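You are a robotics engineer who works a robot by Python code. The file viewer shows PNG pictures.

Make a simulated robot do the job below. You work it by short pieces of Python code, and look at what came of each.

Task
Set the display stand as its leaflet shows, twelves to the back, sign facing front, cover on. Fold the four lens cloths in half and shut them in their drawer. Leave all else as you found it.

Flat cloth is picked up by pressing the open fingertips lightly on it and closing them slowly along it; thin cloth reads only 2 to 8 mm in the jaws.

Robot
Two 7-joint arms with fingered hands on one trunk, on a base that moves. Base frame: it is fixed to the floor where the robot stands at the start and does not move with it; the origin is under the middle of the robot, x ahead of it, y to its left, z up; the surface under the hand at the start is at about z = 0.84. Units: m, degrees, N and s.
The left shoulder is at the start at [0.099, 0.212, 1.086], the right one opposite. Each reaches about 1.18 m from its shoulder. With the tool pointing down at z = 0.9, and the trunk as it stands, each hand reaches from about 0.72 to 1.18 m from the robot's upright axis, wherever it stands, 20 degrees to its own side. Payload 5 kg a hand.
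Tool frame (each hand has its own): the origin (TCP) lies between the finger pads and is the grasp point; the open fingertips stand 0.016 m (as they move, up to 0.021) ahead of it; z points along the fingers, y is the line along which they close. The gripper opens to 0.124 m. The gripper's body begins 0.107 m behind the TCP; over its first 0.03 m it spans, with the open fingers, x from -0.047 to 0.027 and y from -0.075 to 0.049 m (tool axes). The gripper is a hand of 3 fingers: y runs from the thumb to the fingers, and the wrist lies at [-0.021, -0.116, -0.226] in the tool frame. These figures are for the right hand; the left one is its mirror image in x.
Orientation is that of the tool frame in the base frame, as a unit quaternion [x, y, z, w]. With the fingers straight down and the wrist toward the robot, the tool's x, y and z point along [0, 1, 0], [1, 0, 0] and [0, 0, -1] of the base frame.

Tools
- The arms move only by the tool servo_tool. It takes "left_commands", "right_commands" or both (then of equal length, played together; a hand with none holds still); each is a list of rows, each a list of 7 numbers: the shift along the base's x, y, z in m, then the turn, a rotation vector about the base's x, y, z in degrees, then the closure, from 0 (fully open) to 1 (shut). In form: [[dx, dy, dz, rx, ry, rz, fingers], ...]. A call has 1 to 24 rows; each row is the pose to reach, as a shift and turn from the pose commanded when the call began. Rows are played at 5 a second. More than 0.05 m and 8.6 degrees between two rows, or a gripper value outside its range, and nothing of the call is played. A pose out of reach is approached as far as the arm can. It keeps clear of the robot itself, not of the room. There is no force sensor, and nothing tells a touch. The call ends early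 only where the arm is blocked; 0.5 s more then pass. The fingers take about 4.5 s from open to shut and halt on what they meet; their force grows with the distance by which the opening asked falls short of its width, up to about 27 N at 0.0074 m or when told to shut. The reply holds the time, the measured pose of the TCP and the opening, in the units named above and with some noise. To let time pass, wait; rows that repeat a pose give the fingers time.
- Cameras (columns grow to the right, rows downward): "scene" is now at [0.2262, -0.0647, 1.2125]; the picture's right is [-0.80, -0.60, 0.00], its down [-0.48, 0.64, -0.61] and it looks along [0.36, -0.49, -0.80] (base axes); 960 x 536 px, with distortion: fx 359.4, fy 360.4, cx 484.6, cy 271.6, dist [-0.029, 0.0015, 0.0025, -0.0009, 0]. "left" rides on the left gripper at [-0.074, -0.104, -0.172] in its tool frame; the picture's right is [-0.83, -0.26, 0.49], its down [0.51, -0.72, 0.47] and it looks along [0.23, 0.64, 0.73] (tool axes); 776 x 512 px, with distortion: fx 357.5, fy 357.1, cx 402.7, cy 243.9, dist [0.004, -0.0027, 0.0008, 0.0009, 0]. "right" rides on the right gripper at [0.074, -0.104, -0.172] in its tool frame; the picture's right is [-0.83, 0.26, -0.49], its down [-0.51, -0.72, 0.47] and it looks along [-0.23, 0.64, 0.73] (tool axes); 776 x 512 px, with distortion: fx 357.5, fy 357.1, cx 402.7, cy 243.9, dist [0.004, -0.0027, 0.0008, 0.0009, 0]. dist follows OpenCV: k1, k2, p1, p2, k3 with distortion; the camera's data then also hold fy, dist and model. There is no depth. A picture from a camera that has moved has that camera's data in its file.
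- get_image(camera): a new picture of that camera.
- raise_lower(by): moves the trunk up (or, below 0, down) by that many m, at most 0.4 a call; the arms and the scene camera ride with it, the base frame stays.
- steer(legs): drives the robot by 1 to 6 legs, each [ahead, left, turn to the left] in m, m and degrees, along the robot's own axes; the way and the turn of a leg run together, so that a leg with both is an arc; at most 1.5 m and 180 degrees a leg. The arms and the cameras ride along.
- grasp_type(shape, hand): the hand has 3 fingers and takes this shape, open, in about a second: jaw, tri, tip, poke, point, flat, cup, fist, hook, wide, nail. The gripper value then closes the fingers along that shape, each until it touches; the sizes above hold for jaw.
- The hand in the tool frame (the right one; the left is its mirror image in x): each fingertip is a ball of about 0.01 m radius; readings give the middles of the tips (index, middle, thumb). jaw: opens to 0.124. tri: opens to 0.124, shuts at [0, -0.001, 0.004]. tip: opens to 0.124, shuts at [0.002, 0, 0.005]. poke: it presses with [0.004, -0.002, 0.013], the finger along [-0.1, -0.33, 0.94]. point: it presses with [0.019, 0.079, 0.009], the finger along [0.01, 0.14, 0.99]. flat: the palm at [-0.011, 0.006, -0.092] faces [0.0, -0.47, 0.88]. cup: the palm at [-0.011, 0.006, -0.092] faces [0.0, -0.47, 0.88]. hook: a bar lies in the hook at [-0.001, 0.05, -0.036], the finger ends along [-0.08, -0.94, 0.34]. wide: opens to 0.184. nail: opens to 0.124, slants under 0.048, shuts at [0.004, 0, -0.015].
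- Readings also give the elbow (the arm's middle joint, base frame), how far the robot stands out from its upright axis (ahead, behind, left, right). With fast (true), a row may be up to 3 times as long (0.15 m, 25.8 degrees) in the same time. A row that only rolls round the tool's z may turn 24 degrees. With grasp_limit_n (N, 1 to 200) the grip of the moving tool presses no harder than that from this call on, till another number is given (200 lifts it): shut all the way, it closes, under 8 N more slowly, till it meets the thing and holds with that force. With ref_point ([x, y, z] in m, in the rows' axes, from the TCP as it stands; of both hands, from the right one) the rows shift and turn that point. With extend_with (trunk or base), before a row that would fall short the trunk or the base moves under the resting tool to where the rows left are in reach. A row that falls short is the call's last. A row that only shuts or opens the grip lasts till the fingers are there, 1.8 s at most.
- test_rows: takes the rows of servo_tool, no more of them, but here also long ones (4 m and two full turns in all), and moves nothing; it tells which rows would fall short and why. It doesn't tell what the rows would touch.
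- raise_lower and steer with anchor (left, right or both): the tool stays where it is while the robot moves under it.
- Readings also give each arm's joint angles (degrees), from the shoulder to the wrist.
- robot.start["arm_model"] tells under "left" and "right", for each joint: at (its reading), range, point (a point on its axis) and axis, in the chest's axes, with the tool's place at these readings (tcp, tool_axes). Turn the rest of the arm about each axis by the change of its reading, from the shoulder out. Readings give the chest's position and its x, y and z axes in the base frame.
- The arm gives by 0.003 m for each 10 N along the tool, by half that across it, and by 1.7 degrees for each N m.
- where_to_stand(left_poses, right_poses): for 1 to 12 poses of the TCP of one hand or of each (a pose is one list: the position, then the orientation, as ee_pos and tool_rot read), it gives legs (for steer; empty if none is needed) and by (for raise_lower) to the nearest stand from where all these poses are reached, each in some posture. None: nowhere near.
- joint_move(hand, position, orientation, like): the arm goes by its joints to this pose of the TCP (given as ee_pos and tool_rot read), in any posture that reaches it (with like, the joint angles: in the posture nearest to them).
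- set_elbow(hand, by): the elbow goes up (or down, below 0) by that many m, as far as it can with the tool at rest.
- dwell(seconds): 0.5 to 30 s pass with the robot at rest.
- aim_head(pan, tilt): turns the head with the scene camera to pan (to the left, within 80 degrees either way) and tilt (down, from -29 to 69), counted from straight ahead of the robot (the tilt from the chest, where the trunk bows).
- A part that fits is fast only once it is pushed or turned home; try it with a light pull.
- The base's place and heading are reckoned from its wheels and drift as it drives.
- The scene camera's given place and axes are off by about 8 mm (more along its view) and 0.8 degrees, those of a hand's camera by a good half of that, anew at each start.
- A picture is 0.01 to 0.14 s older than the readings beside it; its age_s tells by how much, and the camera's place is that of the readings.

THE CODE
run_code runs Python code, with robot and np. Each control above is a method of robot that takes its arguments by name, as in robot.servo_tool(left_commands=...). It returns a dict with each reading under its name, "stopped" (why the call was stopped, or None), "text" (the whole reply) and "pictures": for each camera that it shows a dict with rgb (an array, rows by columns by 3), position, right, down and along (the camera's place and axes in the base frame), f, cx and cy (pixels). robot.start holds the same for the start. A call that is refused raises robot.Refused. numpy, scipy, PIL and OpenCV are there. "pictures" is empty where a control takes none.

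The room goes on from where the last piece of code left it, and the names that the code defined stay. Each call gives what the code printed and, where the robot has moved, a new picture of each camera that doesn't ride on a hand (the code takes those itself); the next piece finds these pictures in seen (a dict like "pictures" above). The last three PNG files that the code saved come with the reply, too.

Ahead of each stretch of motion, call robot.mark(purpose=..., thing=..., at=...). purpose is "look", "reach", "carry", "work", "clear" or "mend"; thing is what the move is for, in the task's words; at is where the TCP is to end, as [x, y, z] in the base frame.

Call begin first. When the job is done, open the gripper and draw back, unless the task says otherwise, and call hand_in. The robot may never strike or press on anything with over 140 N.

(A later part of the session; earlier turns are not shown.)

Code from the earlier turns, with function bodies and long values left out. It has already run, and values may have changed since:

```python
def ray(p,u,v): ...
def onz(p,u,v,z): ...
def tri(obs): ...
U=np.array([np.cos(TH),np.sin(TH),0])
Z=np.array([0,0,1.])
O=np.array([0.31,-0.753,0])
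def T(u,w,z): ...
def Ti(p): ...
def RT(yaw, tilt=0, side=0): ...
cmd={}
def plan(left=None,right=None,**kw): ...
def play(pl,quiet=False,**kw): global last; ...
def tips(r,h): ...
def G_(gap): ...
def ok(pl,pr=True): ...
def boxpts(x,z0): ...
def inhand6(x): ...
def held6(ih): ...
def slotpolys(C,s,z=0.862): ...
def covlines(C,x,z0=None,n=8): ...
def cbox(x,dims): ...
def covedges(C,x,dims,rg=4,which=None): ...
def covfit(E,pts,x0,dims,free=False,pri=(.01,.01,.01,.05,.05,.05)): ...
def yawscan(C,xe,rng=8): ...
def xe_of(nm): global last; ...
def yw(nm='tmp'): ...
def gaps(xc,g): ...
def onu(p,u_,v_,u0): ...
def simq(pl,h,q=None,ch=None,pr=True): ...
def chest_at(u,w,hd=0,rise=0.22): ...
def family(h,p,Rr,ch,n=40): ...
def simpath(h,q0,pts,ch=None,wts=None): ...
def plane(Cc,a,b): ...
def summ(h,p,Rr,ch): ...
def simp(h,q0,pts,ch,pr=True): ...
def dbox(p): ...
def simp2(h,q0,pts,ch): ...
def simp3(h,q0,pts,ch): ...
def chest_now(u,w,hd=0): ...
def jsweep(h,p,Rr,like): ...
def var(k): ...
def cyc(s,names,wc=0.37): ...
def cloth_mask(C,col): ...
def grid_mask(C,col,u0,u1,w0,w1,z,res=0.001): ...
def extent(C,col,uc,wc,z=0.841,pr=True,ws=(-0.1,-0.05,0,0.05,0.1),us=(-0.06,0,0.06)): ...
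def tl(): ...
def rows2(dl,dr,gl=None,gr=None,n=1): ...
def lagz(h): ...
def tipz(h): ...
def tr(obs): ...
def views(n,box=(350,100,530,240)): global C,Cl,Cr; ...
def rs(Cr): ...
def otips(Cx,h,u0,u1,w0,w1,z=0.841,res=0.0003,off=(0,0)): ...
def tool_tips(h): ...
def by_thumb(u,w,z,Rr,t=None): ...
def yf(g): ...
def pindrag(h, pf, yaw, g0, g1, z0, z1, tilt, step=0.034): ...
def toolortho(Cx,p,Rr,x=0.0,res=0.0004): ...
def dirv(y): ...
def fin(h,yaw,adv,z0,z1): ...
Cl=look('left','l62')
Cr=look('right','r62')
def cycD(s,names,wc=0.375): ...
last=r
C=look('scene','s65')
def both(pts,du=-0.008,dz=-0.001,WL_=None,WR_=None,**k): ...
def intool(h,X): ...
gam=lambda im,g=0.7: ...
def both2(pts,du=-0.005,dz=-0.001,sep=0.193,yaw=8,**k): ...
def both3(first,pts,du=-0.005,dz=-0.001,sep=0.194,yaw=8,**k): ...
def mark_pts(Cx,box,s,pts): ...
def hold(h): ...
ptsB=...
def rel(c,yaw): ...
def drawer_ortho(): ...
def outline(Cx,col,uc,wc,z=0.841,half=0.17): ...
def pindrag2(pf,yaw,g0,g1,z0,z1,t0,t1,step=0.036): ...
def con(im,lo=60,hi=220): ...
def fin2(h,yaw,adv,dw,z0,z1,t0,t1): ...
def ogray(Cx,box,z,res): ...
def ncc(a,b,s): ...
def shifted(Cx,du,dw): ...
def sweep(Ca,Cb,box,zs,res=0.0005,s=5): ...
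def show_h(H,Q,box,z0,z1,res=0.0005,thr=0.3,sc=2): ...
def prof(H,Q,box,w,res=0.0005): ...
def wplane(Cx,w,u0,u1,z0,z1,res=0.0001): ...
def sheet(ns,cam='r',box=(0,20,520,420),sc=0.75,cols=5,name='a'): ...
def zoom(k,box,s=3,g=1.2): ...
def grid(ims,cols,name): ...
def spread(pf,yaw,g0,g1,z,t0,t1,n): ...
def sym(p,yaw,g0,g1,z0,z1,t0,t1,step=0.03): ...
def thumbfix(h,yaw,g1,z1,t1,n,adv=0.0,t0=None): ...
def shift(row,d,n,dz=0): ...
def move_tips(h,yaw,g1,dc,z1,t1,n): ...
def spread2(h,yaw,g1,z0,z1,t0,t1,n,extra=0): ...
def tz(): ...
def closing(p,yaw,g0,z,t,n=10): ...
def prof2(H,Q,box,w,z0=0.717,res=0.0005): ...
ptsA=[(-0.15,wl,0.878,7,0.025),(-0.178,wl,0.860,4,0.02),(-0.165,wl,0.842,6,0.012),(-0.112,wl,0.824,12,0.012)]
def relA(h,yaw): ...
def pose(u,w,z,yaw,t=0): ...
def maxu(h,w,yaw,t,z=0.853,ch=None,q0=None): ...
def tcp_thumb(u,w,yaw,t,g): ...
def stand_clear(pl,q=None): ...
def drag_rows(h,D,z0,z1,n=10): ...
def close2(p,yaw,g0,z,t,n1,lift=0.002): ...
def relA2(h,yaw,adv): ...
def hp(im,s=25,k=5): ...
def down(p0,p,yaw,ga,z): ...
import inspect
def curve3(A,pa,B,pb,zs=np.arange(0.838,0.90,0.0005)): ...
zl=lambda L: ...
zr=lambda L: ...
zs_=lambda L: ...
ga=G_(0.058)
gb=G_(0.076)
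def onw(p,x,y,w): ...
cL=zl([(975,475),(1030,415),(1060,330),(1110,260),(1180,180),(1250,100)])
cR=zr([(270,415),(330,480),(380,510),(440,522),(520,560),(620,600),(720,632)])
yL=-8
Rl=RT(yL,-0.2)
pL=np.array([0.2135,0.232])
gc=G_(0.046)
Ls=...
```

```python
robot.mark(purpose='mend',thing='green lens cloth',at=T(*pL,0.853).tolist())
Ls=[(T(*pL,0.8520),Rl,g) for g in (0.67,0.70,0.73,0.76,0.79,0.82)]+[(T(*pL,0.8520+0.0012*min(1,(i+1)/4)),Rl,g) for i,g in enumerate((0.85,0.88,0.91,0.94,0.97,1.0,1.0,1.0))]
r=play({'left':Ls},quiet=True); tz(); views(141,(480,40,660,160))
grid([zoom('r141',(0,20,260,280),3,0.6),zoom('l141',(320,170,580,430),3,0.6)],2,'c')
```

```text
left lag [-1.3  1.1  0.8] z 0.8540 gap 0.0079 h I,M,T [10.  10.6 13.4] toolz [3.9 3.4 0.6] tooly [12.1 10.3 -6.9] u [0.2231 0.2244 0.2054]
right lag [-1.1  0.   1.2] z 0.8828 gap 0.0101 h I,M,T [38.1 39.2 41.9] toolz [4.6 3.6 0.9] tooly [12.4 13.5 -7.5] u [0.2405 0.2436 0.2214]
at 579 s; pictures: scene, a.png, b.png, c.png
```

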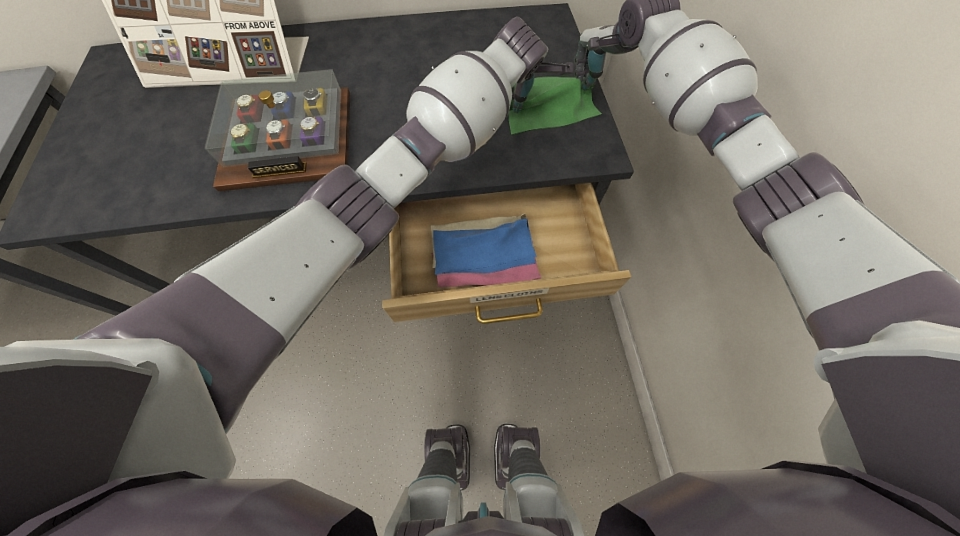

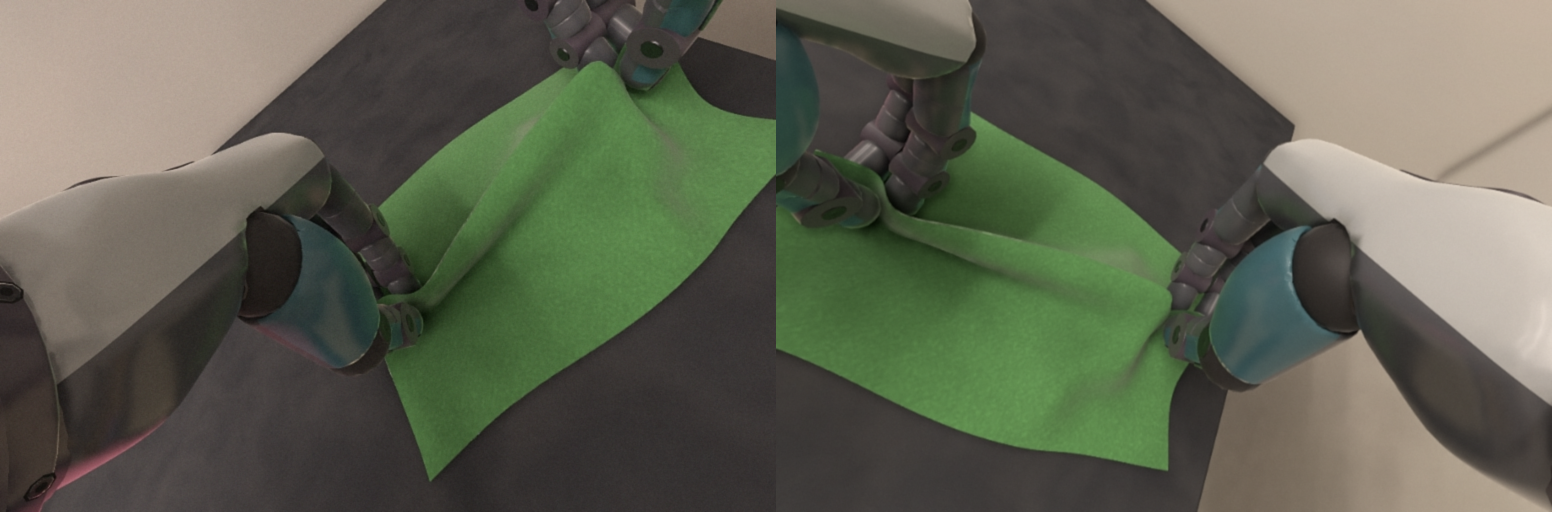

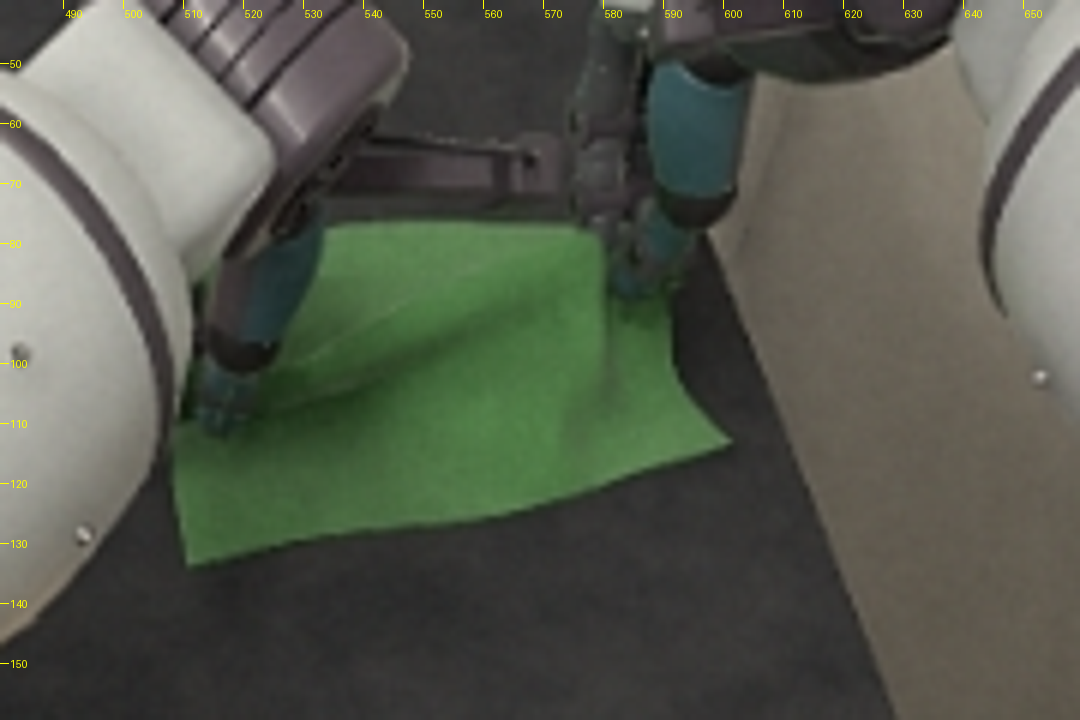

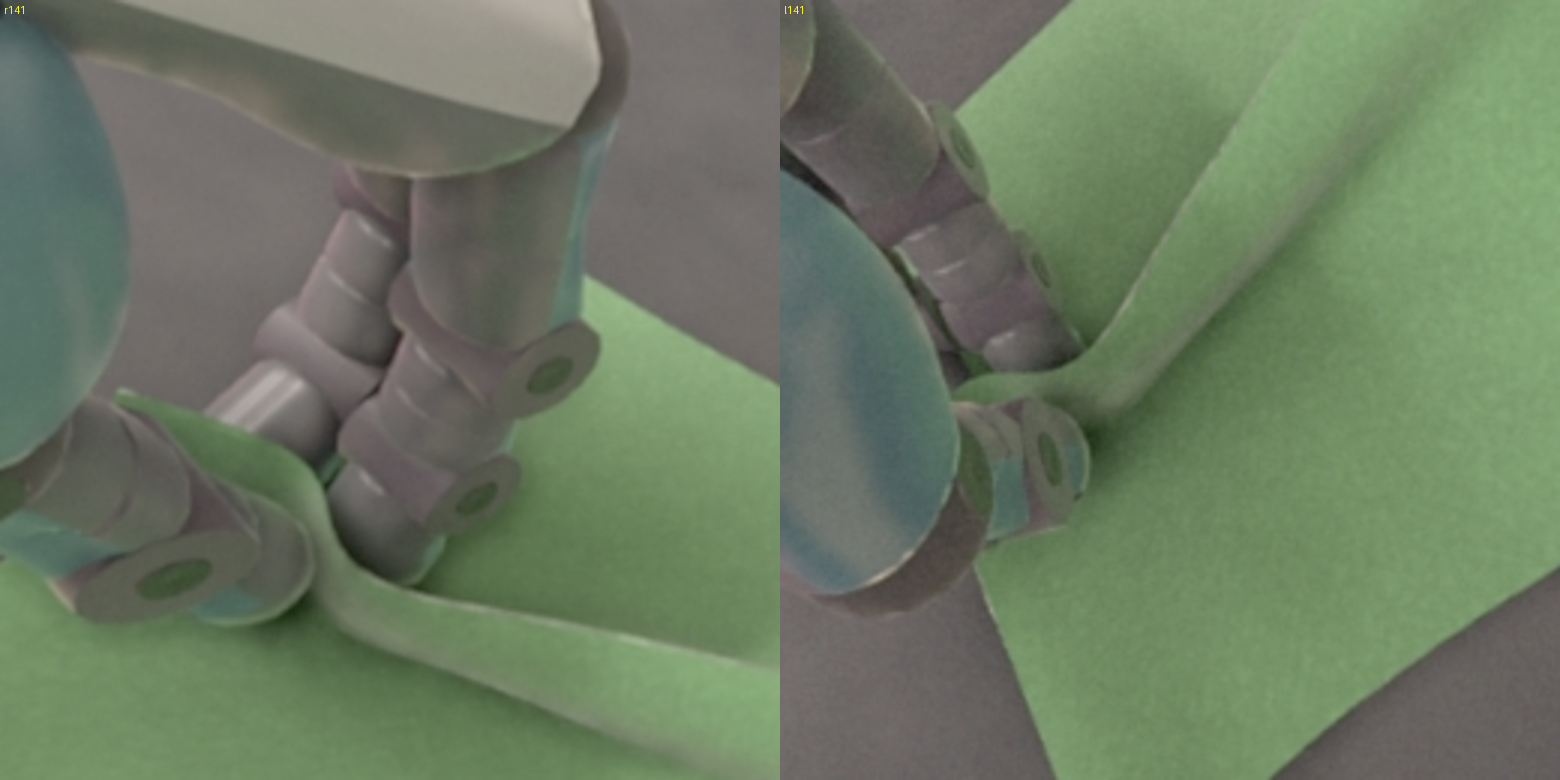

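```python
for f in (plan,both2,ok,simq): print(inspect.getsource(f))
sep=0.186
def pair(u,w,z,t,yl=-8,yr=6,**k): return dict(p=T(u,w,z),R=RT(yl,t),**k),dict(p=T(u-0.005,w-sep,z-0.001),R=RT(yr,t),**k)
W=[pair(0.231,0.2335,0.900,0,n=6),pair(0.228,0.236,0.965,3,v=0.02),pair(0.17,0.28,0.985,7,v=0.03),pair(-0.03,0.43,0.975,12,v=0.03),pair(-0.09,0.457,0.95,12,v=0.03),pair(-0.10,0.457,0.895,12,v=0.025)]
pl=plan([a for a,b in W],[b for a,b in W],smooth=0.5)
print(len(pl['left']))
for a,b in zip(pl['left'],pl['right']):
    print(np.round(Ti(a[0]),3),np.round(Ti(b[0]),3),round(np.linalg.norm(Ti(a[0])-Ti(b[0])-np.array([0.005,0.007,0])),4))
```

```text
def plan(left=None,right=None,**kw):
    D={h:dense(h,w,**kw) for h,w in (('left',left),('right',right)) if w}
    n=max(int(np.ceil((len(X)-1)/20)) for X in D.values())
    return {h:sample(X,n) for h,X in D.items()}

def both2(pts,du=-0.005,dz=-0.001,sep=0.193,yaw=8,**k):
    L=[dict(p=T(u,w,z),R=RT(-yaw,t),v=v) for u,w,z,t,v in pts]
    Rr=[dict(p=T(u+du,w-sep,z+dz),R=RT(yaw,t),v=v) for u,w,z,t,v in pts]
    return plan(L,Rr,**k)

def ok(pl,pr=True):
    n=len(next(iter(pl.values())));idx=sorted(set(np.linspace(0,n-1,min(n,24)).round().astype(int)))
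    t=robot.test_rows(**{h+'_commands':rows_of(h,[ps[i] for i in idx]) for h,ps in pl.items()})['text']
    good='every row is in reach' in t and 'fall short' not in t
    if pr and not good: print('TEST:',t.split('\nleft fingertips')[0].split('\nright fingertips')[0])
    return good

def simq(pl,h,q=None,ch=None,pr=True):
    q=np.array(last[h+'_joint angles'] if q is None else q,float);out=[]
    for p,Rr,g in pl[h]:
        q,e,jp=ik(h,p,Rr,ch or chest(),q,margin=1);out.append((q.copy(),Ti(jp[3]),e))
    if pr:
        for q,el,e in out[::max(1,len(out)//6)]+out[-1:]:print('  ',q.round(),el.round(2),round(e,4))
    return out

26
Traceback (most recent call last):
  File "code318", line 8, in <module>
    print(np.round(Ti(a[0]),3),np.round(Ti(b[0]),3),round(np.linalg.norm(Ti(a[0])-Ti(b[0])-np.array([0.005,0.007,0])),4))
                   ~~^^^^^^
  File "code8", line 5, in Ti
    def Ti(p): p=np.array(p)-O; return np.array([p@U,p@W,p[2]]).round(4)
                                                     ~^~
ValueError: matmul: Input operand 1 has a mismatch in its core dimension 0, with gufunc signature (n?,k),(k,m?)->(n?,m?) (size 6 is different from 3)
at 579 s; pictures: none, as the robot has not moved
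```

```python
WP=W; W=np.cross(Z,U); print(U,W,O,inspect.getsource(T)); print(Ti(cmd['left'][0]),Ti(cmd['right'][0]))
pl=plan([a for a,b in WP],[b for a,b in WP],smooth=0.5)
for a,b in zip(pl['left'],pl['right']):
    print(np.round(Ti(a[0]),3),np.round(Ti(b[0]),3),round(np.linalg.norm(Ti(a[0])-Ti(b[0])-np.array([0.005,0.007,0])),4))
print(ok(pl)); o=simq(pl,'right'); print(min(e[1][1] for e in o)); o=simq(pl,'left'); print(stand_clear(pl))
```

```text
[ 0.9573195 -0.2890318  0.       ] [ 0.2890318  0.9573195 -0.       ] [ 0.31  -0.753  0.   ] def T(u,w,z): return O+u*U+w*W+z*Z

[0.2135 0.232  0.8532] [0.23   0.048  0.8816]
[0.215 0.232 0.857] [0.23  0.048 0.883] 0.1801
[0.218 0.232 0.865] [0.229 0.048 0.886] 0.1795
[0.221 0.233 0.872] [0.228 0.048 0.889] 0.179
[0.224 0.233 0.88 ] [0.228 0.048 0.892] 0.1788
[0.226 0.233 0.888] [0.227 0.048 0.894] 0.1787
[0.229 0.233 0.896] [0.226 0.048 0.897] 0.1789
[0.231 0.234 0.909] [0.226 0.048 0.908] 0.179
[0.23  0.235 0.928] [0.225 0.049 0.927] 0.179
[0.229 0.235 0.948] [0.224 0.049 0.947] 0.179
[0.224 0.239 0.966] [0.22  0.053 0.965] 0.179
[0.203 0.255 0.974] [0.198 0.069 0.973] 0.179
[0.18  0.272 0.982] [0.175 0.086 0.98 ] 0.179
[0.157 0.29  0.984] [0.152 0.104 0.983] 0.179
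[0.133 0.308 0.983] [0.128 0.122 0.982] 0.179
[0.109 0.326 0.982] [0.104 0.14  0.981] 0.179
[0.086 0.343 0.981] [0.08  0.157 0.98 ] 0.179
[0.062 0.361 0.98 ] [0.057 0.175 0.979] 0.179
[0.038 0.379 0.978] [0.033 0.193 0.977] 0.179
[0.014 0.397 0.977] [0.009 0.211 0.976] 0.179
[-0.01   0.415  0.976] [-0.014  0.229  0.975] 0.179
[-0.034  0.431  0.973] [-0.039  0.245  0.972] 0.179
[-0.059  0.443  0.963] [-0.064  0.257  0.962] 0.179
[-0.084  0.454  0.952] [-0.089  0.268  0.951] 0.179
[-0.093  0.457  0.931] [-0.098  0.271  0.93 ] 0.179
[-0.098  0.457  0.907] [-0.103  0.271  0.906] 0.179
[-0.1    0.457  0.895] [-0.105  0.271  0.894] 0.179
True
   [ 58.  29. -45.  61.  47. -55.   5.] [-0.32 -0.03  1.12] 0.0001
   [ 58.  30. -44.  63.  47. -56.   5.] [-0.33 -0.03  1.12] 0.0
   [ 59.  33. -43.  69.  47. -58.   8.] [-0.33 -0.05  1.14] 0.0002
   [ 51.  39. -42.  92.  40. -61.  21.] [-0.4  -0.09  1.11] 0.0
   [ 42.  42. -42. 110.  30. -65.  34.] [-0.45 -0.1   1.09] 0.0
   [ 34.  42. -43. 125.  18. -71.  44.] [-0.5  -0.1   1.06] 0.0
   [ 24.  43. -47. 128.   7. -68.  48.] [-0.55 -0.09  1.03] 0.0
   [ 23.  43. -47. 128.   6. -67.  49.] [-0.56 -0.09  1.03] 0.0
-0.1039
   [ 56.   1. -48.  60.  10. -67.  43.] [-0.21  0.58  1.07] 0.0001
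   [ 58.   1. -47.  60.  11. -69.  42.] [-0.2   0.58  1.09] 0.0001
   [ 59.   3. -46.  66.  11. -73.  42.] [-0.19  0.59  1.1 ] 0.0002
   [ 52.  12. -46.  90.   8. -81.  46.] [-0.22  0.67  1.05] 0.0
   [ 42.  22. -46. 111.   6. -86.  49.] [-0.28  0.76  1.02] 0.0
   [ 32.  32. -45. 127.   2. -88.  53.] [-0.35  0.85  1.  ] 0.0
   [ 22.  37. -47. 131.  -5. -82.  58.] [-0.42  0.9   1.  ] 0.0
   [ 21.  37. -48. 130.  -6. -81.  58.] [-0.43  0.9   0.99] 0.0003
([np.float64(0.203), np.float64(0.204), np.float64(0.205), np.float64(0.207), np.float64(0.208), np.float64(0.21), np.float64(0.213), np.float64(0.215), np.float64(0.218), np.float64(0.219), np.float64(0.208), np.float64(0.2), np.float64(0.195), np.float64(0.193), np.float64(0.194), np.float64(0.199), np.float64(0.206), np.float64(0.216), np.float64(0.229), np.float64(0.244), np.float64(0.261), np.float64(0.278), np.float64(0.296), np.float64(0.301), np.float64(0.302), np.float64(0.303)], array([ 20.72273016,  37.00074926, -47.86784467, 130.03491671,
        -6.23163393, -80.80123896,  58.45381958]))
at 579 s; pictures: scene
```

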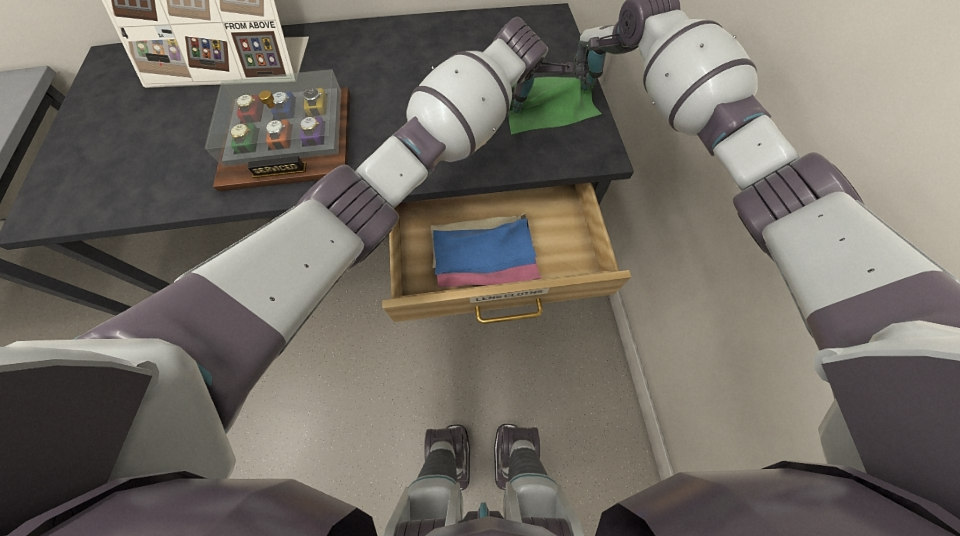

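```python
robot.mark(purpose='carry',thing='green lens cloth',at=T(-0.10,0.457,0.895).tolist())
r=play({h:v[:10] for h,v in pl.items()},quiet=True); print(r['left_finger_gap'],r['right_finger_gap'])
if min(r['left_finger_gap'],r['right_finger_gap'])>0.006 and not r['stopped']:
    r=play({h:v[10:] for h,v in pl.items()},quiet=True)
tl(); views(142,(380,130,600,320))
```

```text
0.0047 0.0101
left lag mm [-1.4  1.4  1. ] z 0.9666 gap 0.0047 rot [ 0.2  0.1 -0.1] tips [[0.2334, 0.2309, 0.9625], [0.2352, 0.254, 0.9649], [0.2166, 0.2412, 0.9636]]
right lag mm [-0.4  0.4  0.9] z 0.9655 gap 0.0101 rot [-0.1  0.  -0.2] tips [[0.2307, 0.0636, 0.9616], [0.2342, 0.0398, 0.9627], [0.2116, 0.0529, 0.9642]]
at 582 s; pictures: scene, a.png, b.png
```

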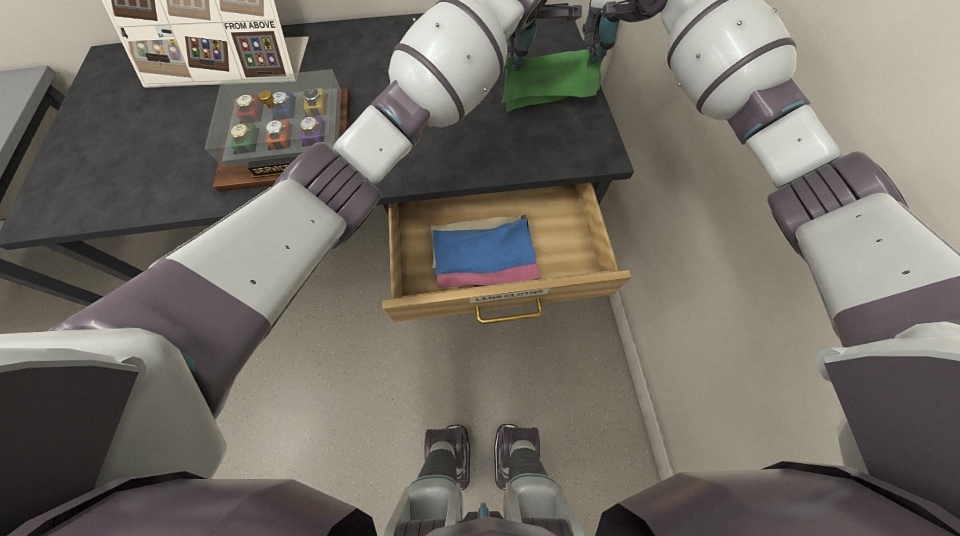

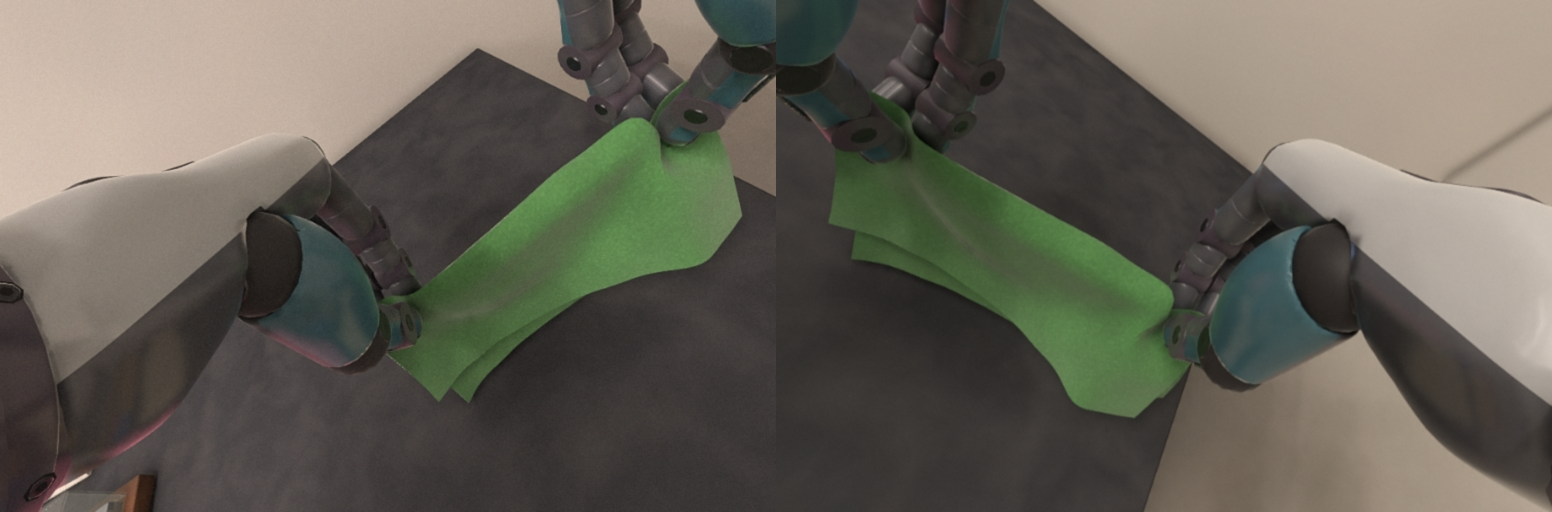

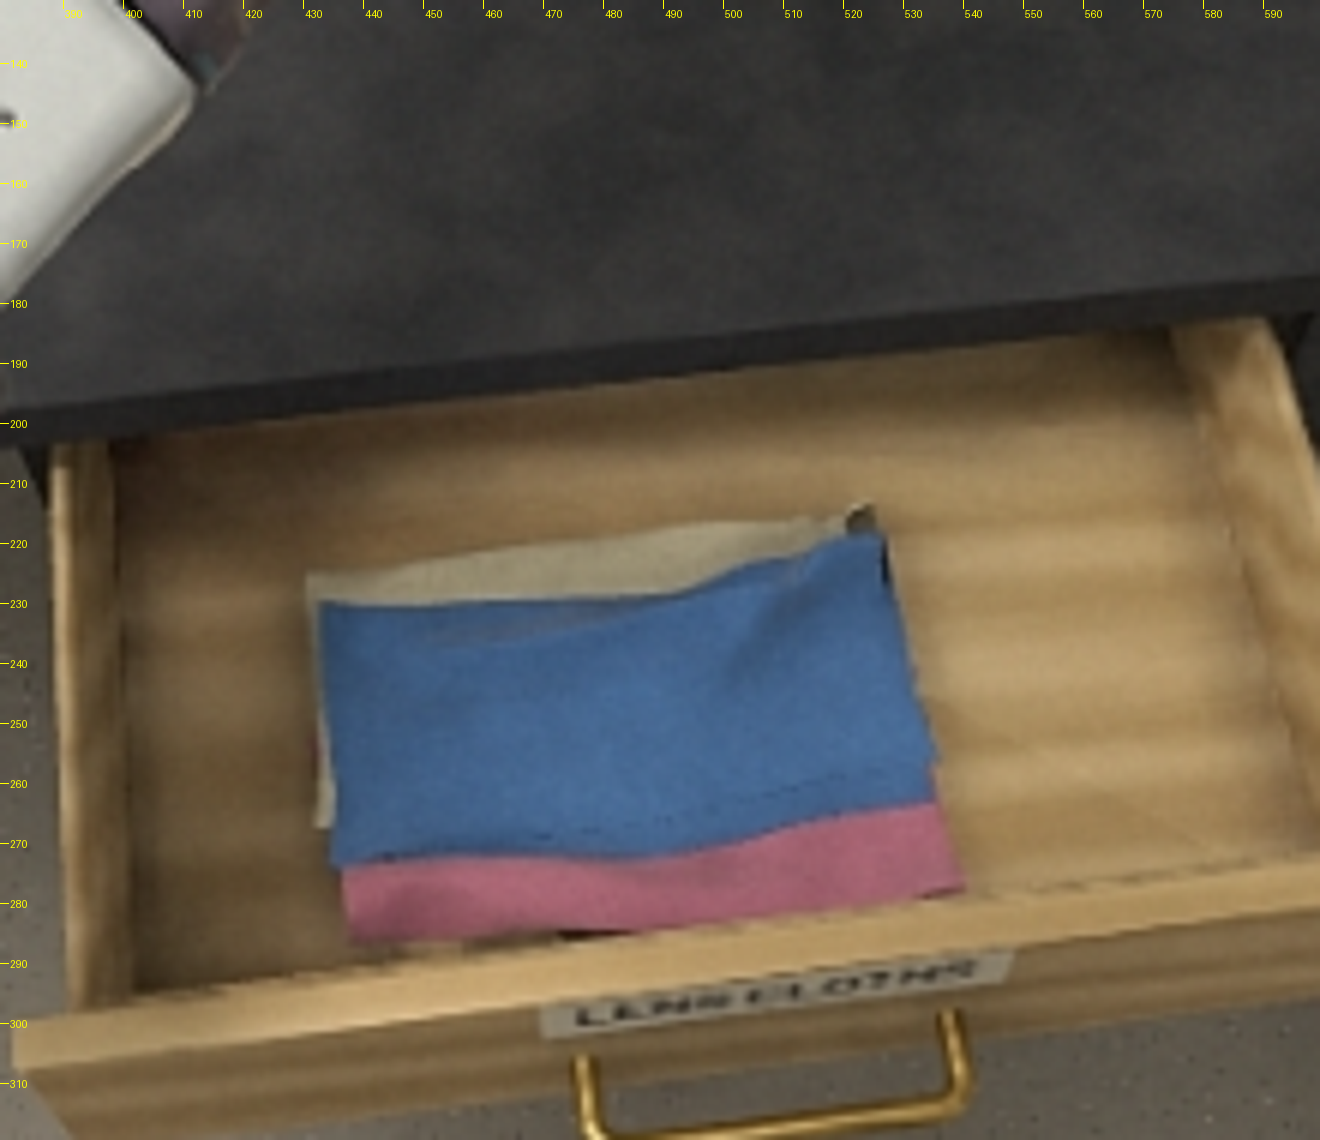

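```python
grid([zoom('r141',(0,100,220,280),4,0.6),zoom('r142',(0,50,220,280),4,0.6),zoom('l142',(340,250,520,420),5,0.6),zoom('l142',(600,60,776,280),4,0.6)],2,'a')
for nm,a,b in (('near-left',(439,401),(53,222)),('far-left',(470,402),(75,259)),('near-right',(741,215),(359,417))):
    X,e=tri([(Cl,*a),(rs(Cr),*b)]); print(nm,Ti(X),e)
print(last['left_fingertips'])
```

```text
near-left [0.2052 0.2717 0.87  ] [[0.7, 1.0], [1.0, -1.1]]
far-left [0.2022 0.2574 0.8423] [[0.7, 0.9], [0.9, -1.0]]
near-right [0.197  0.0333 0.8728] [[-0.5, -0.3], [-0.2, 0.4]]
[[-0.0077, 0.0113, 0.0047], [0.0154, 0.0099, 0.0023], [0.0001, -0.0067, 0.0026]]
at 582 s; pictures: a.png
```

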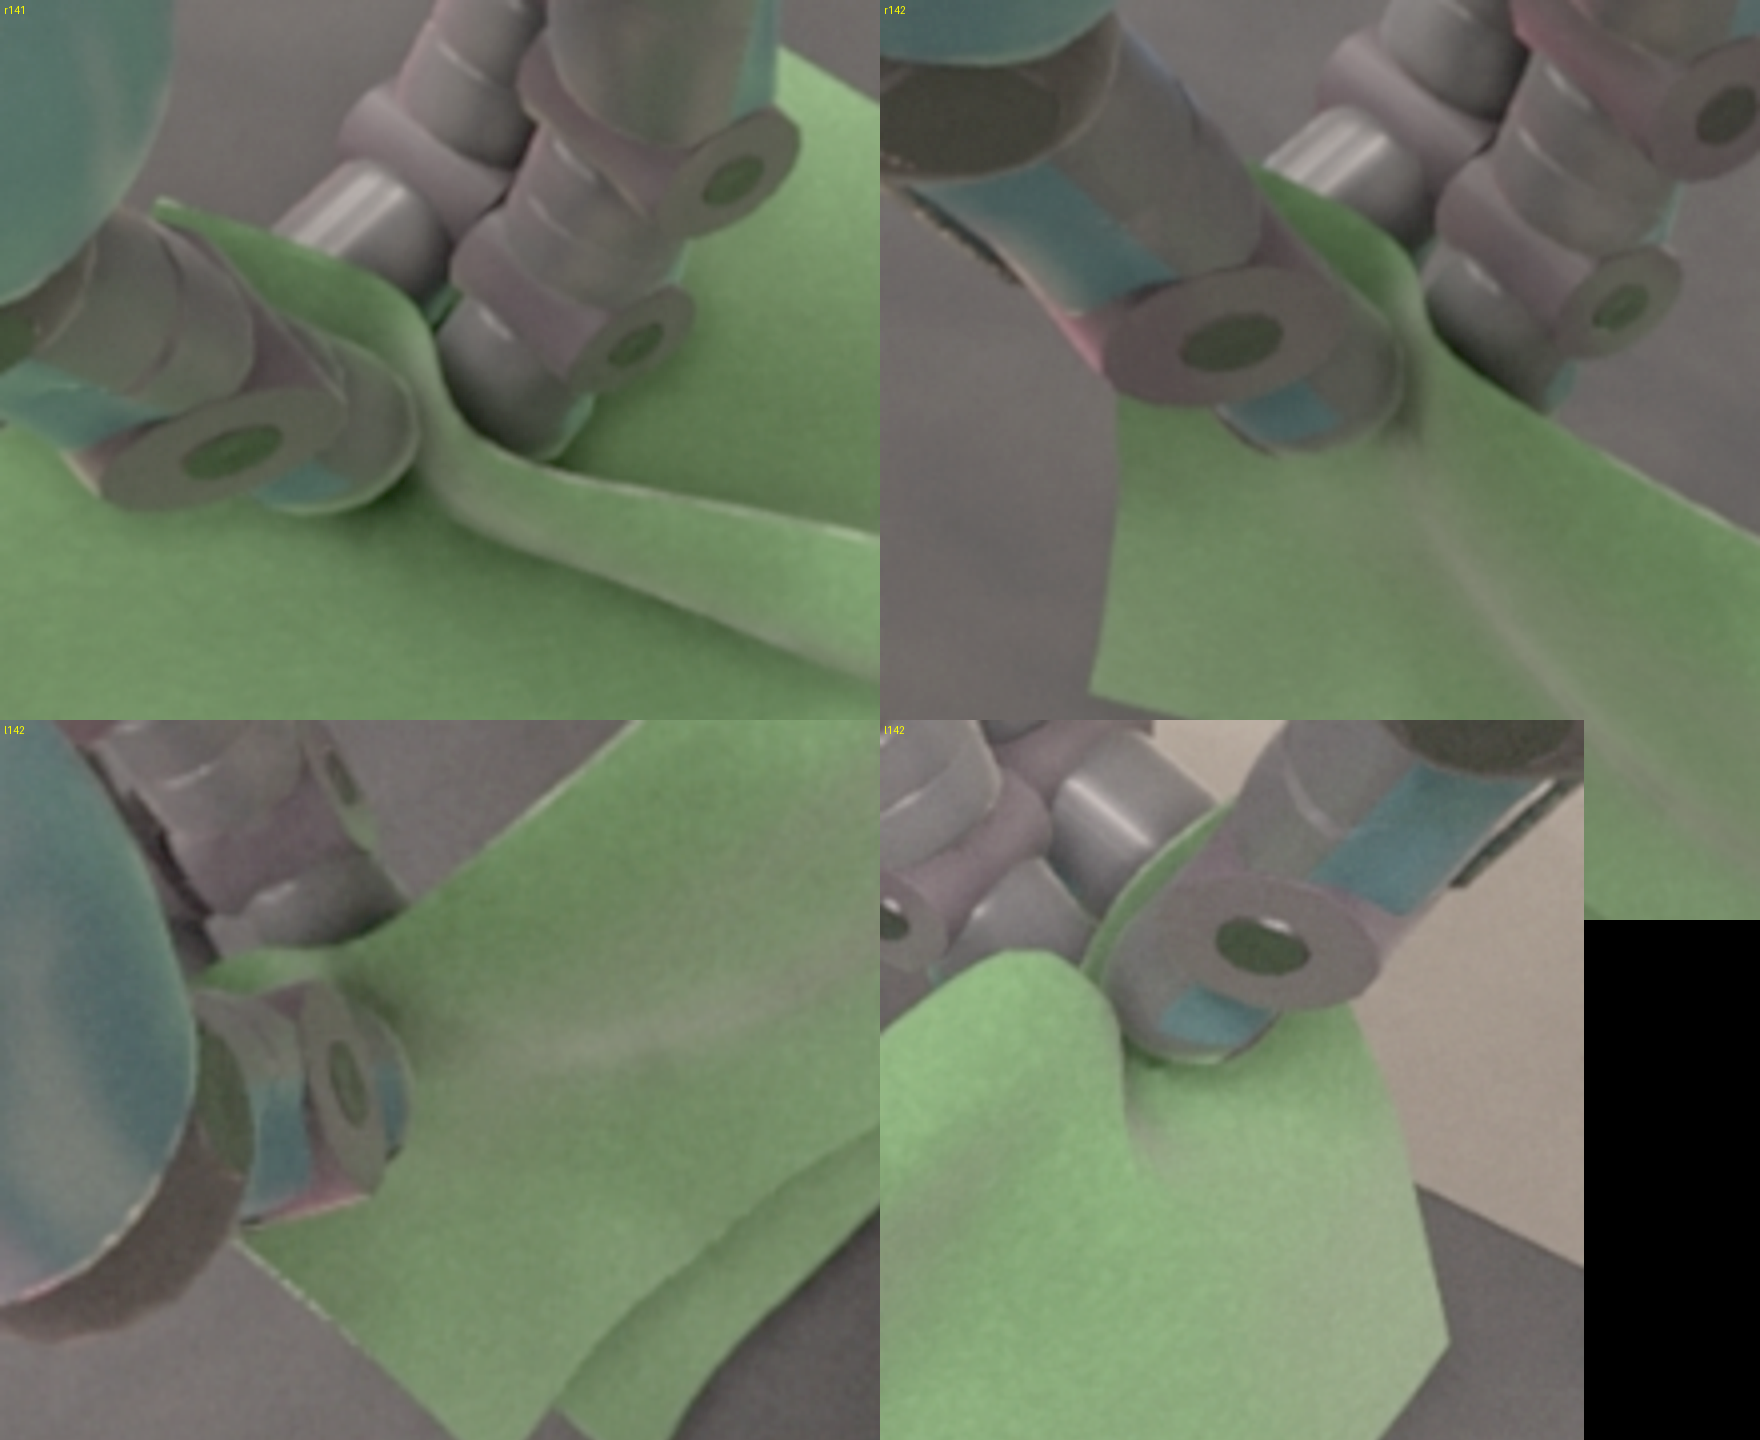

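```python
robot.mark(purpose='carry',thing='green lens cloth',at=T(-0.10,0.457,0.895).tolist())
r=play({h:v[10:] for h,v in pl.items()},quiet=True)
tl(); views(143,(380,130,600,320))
```

```text
left lag mm [-1.5  1.7  0.6] z 0.8956 gap 0.0047 rot [-0.  0.  0.] tips [[-0.0907, 0.4494, 0.8933], [-0.0893, 0.4726, 0.8954], [-0.1075, 0.4597, 0.8917]]
right lag mm [-0.7  0.3  1.7] z 0.8957 gap 0.0101 rot [-0.  -0.1  0.1] tips [[-0.0937, 0.282, 0.8938], [-0.0903, 0.2581, 0.895], [-0.1129, 0.2712, 0.8933]]
at 586 s; pictures: scene, a.png, b.png
```

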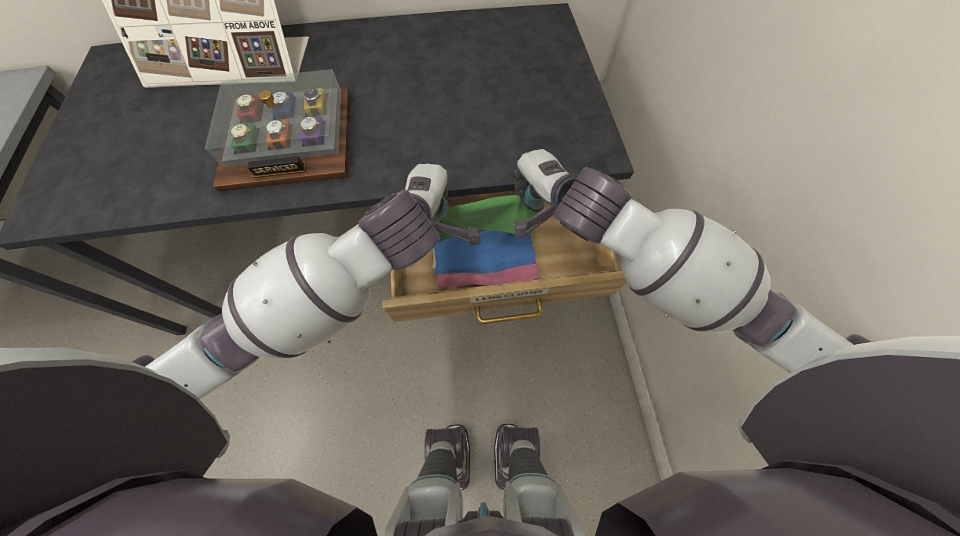

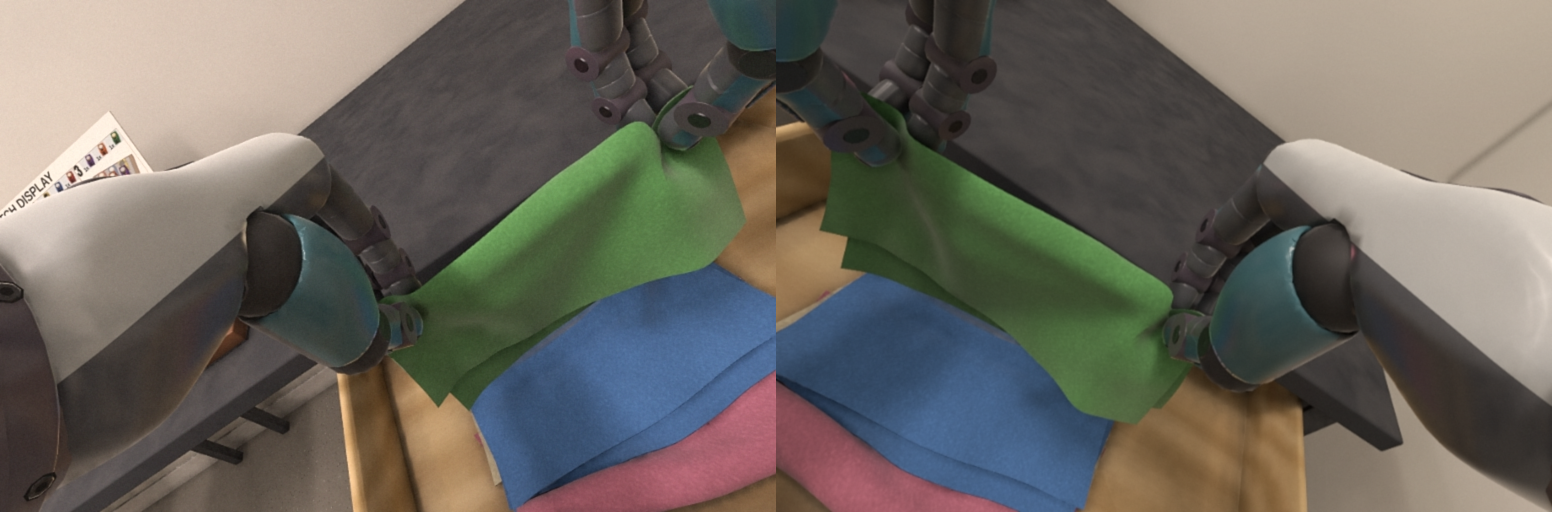

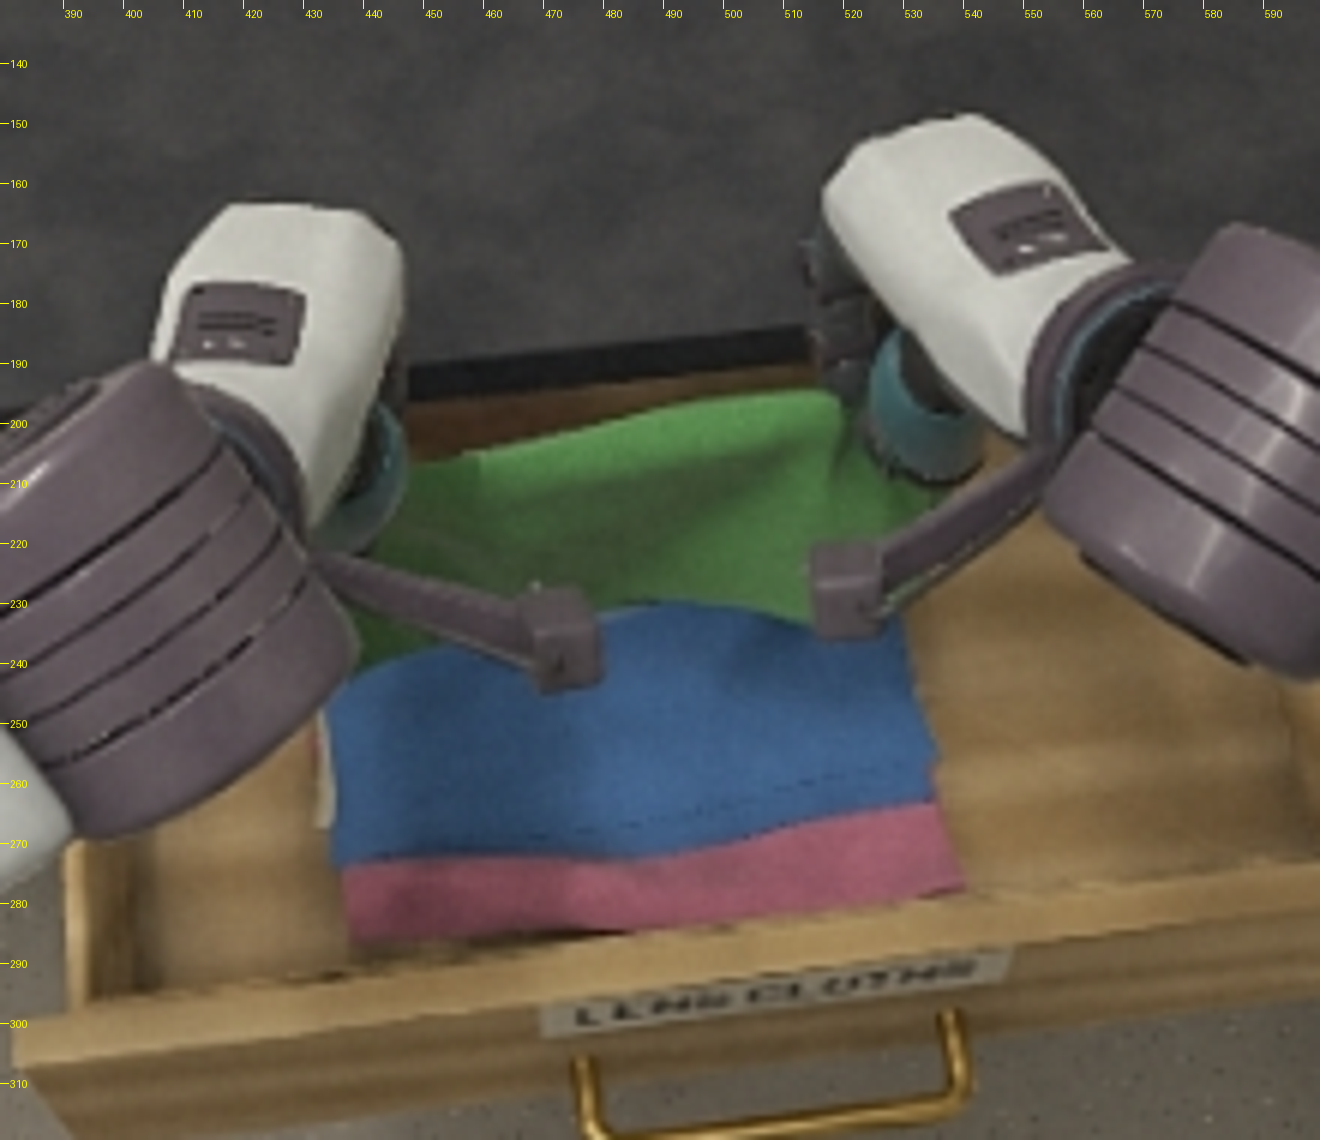

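```python
for nm,a,b in (('near-left',(440,407),(44,230)),('far-left',(470,410),(65,268)),('near-right',(745,220),(362,423)),('near-right2',(712,263),(308,413)),('blue front-left',(510,511),(0,378)),('blue back-left',(471,411),(88,273))):
    X,e=tri([(Cl,*a),(rs(Cr),*b)]); print(nm,Ti(X),e)
for w in (0.245,0.25,0.255,0.26): print('far-right at w',w,np.round(onw(rs(Cr),387,408,w),4))
grid([zoom('r143',(280,270,440,440),5,0.6),zoom('l143',(620,100,776,300),5,0.6)],2,'a')
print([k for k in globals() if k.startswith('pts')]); print(ptsB if 'ptsB' in globals() else None)
```

```text
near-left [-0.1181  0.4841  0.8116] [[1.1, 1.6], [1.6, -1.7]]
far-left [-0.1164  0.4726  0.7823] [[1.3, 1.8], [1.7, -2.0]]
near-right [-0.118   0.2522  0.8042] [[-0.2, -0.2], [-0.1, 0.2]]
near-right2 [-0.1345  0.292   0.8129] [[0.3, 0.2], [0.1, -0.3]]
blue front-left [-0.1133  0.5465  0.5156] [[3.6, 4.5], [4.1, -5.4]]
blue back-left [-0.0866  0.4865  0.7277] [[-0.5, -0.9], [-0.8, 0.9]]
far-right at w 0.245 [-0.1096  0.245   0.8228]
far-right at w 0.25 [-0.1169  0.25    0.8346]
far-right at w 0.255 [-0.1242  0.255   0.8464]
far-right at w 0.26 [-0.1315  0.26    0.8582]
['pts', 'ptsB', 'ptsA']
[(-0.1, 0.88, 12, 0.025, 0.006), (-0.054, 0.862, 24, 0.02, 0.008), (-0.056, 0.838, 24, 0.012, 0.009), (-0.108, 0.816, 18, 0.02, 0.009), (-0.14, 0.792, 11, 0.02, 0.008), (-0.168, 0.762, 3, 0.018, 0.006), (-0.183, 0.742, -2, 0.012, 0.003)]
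at 586 s; pictures: a.png
```

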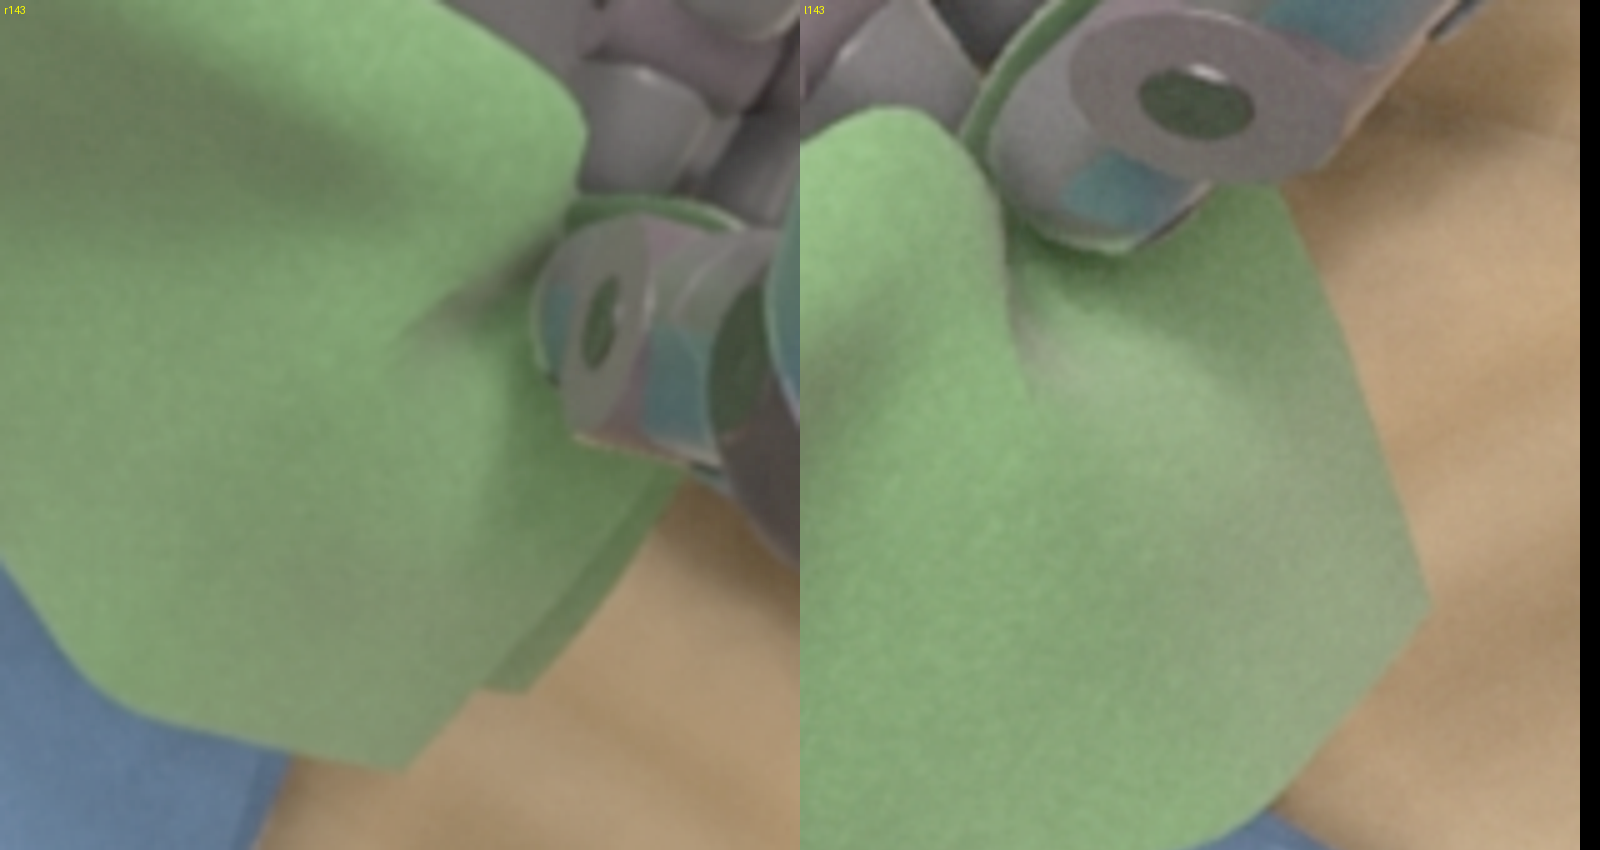

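```python
print(ptsA)
def pairs(pts,yl=-7,yr=6,w=0.459,sep=0.186):
    L=[dict(p=T(u,w,z),R=RT(yl,t),v=v) for u,z,t,v,dz in pts]
    Rr=[dict(p=T(u-0.005,w-sep,z+dz),R=RT(yr,t),v=v) for u,z,t,v,dz in pts]
    return L,Rr
ptsG=[(-0.150,0.884,7,0.022,-0.002),(-0.190,0.864,3,0.018,-0.003),(-0.186,0.843,4,0.011,-0.004),(-0.145,0.827,8,0.014,-0.005)]
pl=plan(*pairs(ptsG),smooth=0.4); print(len(pl['left']),ok(pl))
o=simq(pl,'right',pr=False); print(min(e[1][1] for e in o),max(e[2] for e in o)); o=simq(pl,'left',pr=False); print(max(e[0][3] for e in o),max(e[2] for e in o))
```

```text
[(-0.15, 0.464, 0.878, 7, 0.025), (-0.178, 0.464, 0.86, 4, 0.02), (-0.165, 0.464, 0.842, 6, 0.012), (-0.112, 0.464, 0.824, 12, 0.012)]
11 True
-0.1045 0.0002576647226733344
134.37087902243158 0.00028830060645576057
at 587 s; pictures: scene
```

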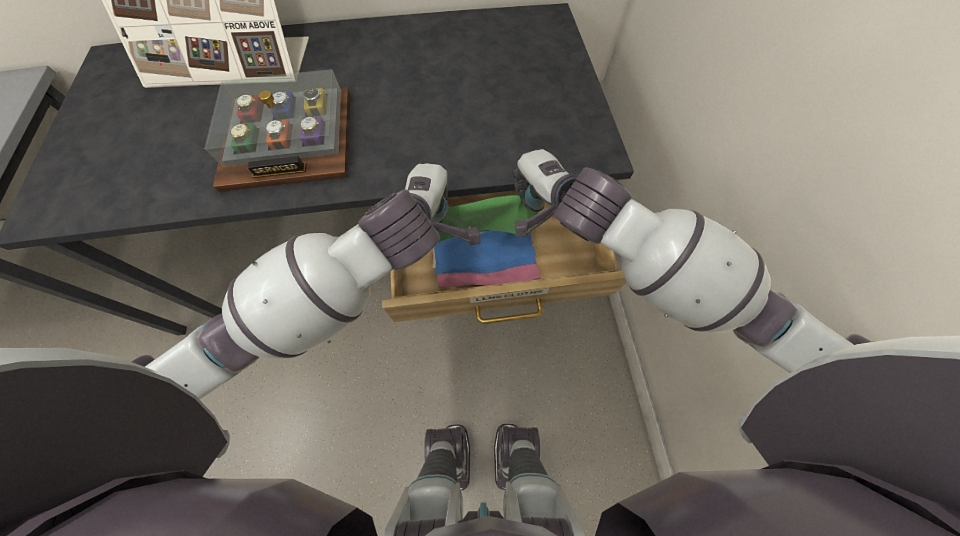

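```python
robot.mark(purpose='work',thing='green lens cloth',at=T(-0.145,0.459,0.827).tolist())
r=play(pl,quiet=True); tl(); views(144,(380,170,600,330))
```

```text
left lag mm [-0.7  0.9  0.7] z 0.8277 gap 0.0047 rot [0.1 0.1 0. ] tips [[-0.1348, 0.4509, 0.8246], [-0.1337, 0.474, 0.8268], [-0.1519, 0.4608, 0.8242]]
right lag mm [0.5 0.4 1.1] z 0.8231 gap 0.0097 rot [0.1 0.  0.2] tips [[-0.1376, 0.284, 0.8203], [-0.1341, 0.2601, 0.8214], [-0.1568, 0.2732, 0.8212]]
at 590 s; pictures: scene, a.png, b.png
```

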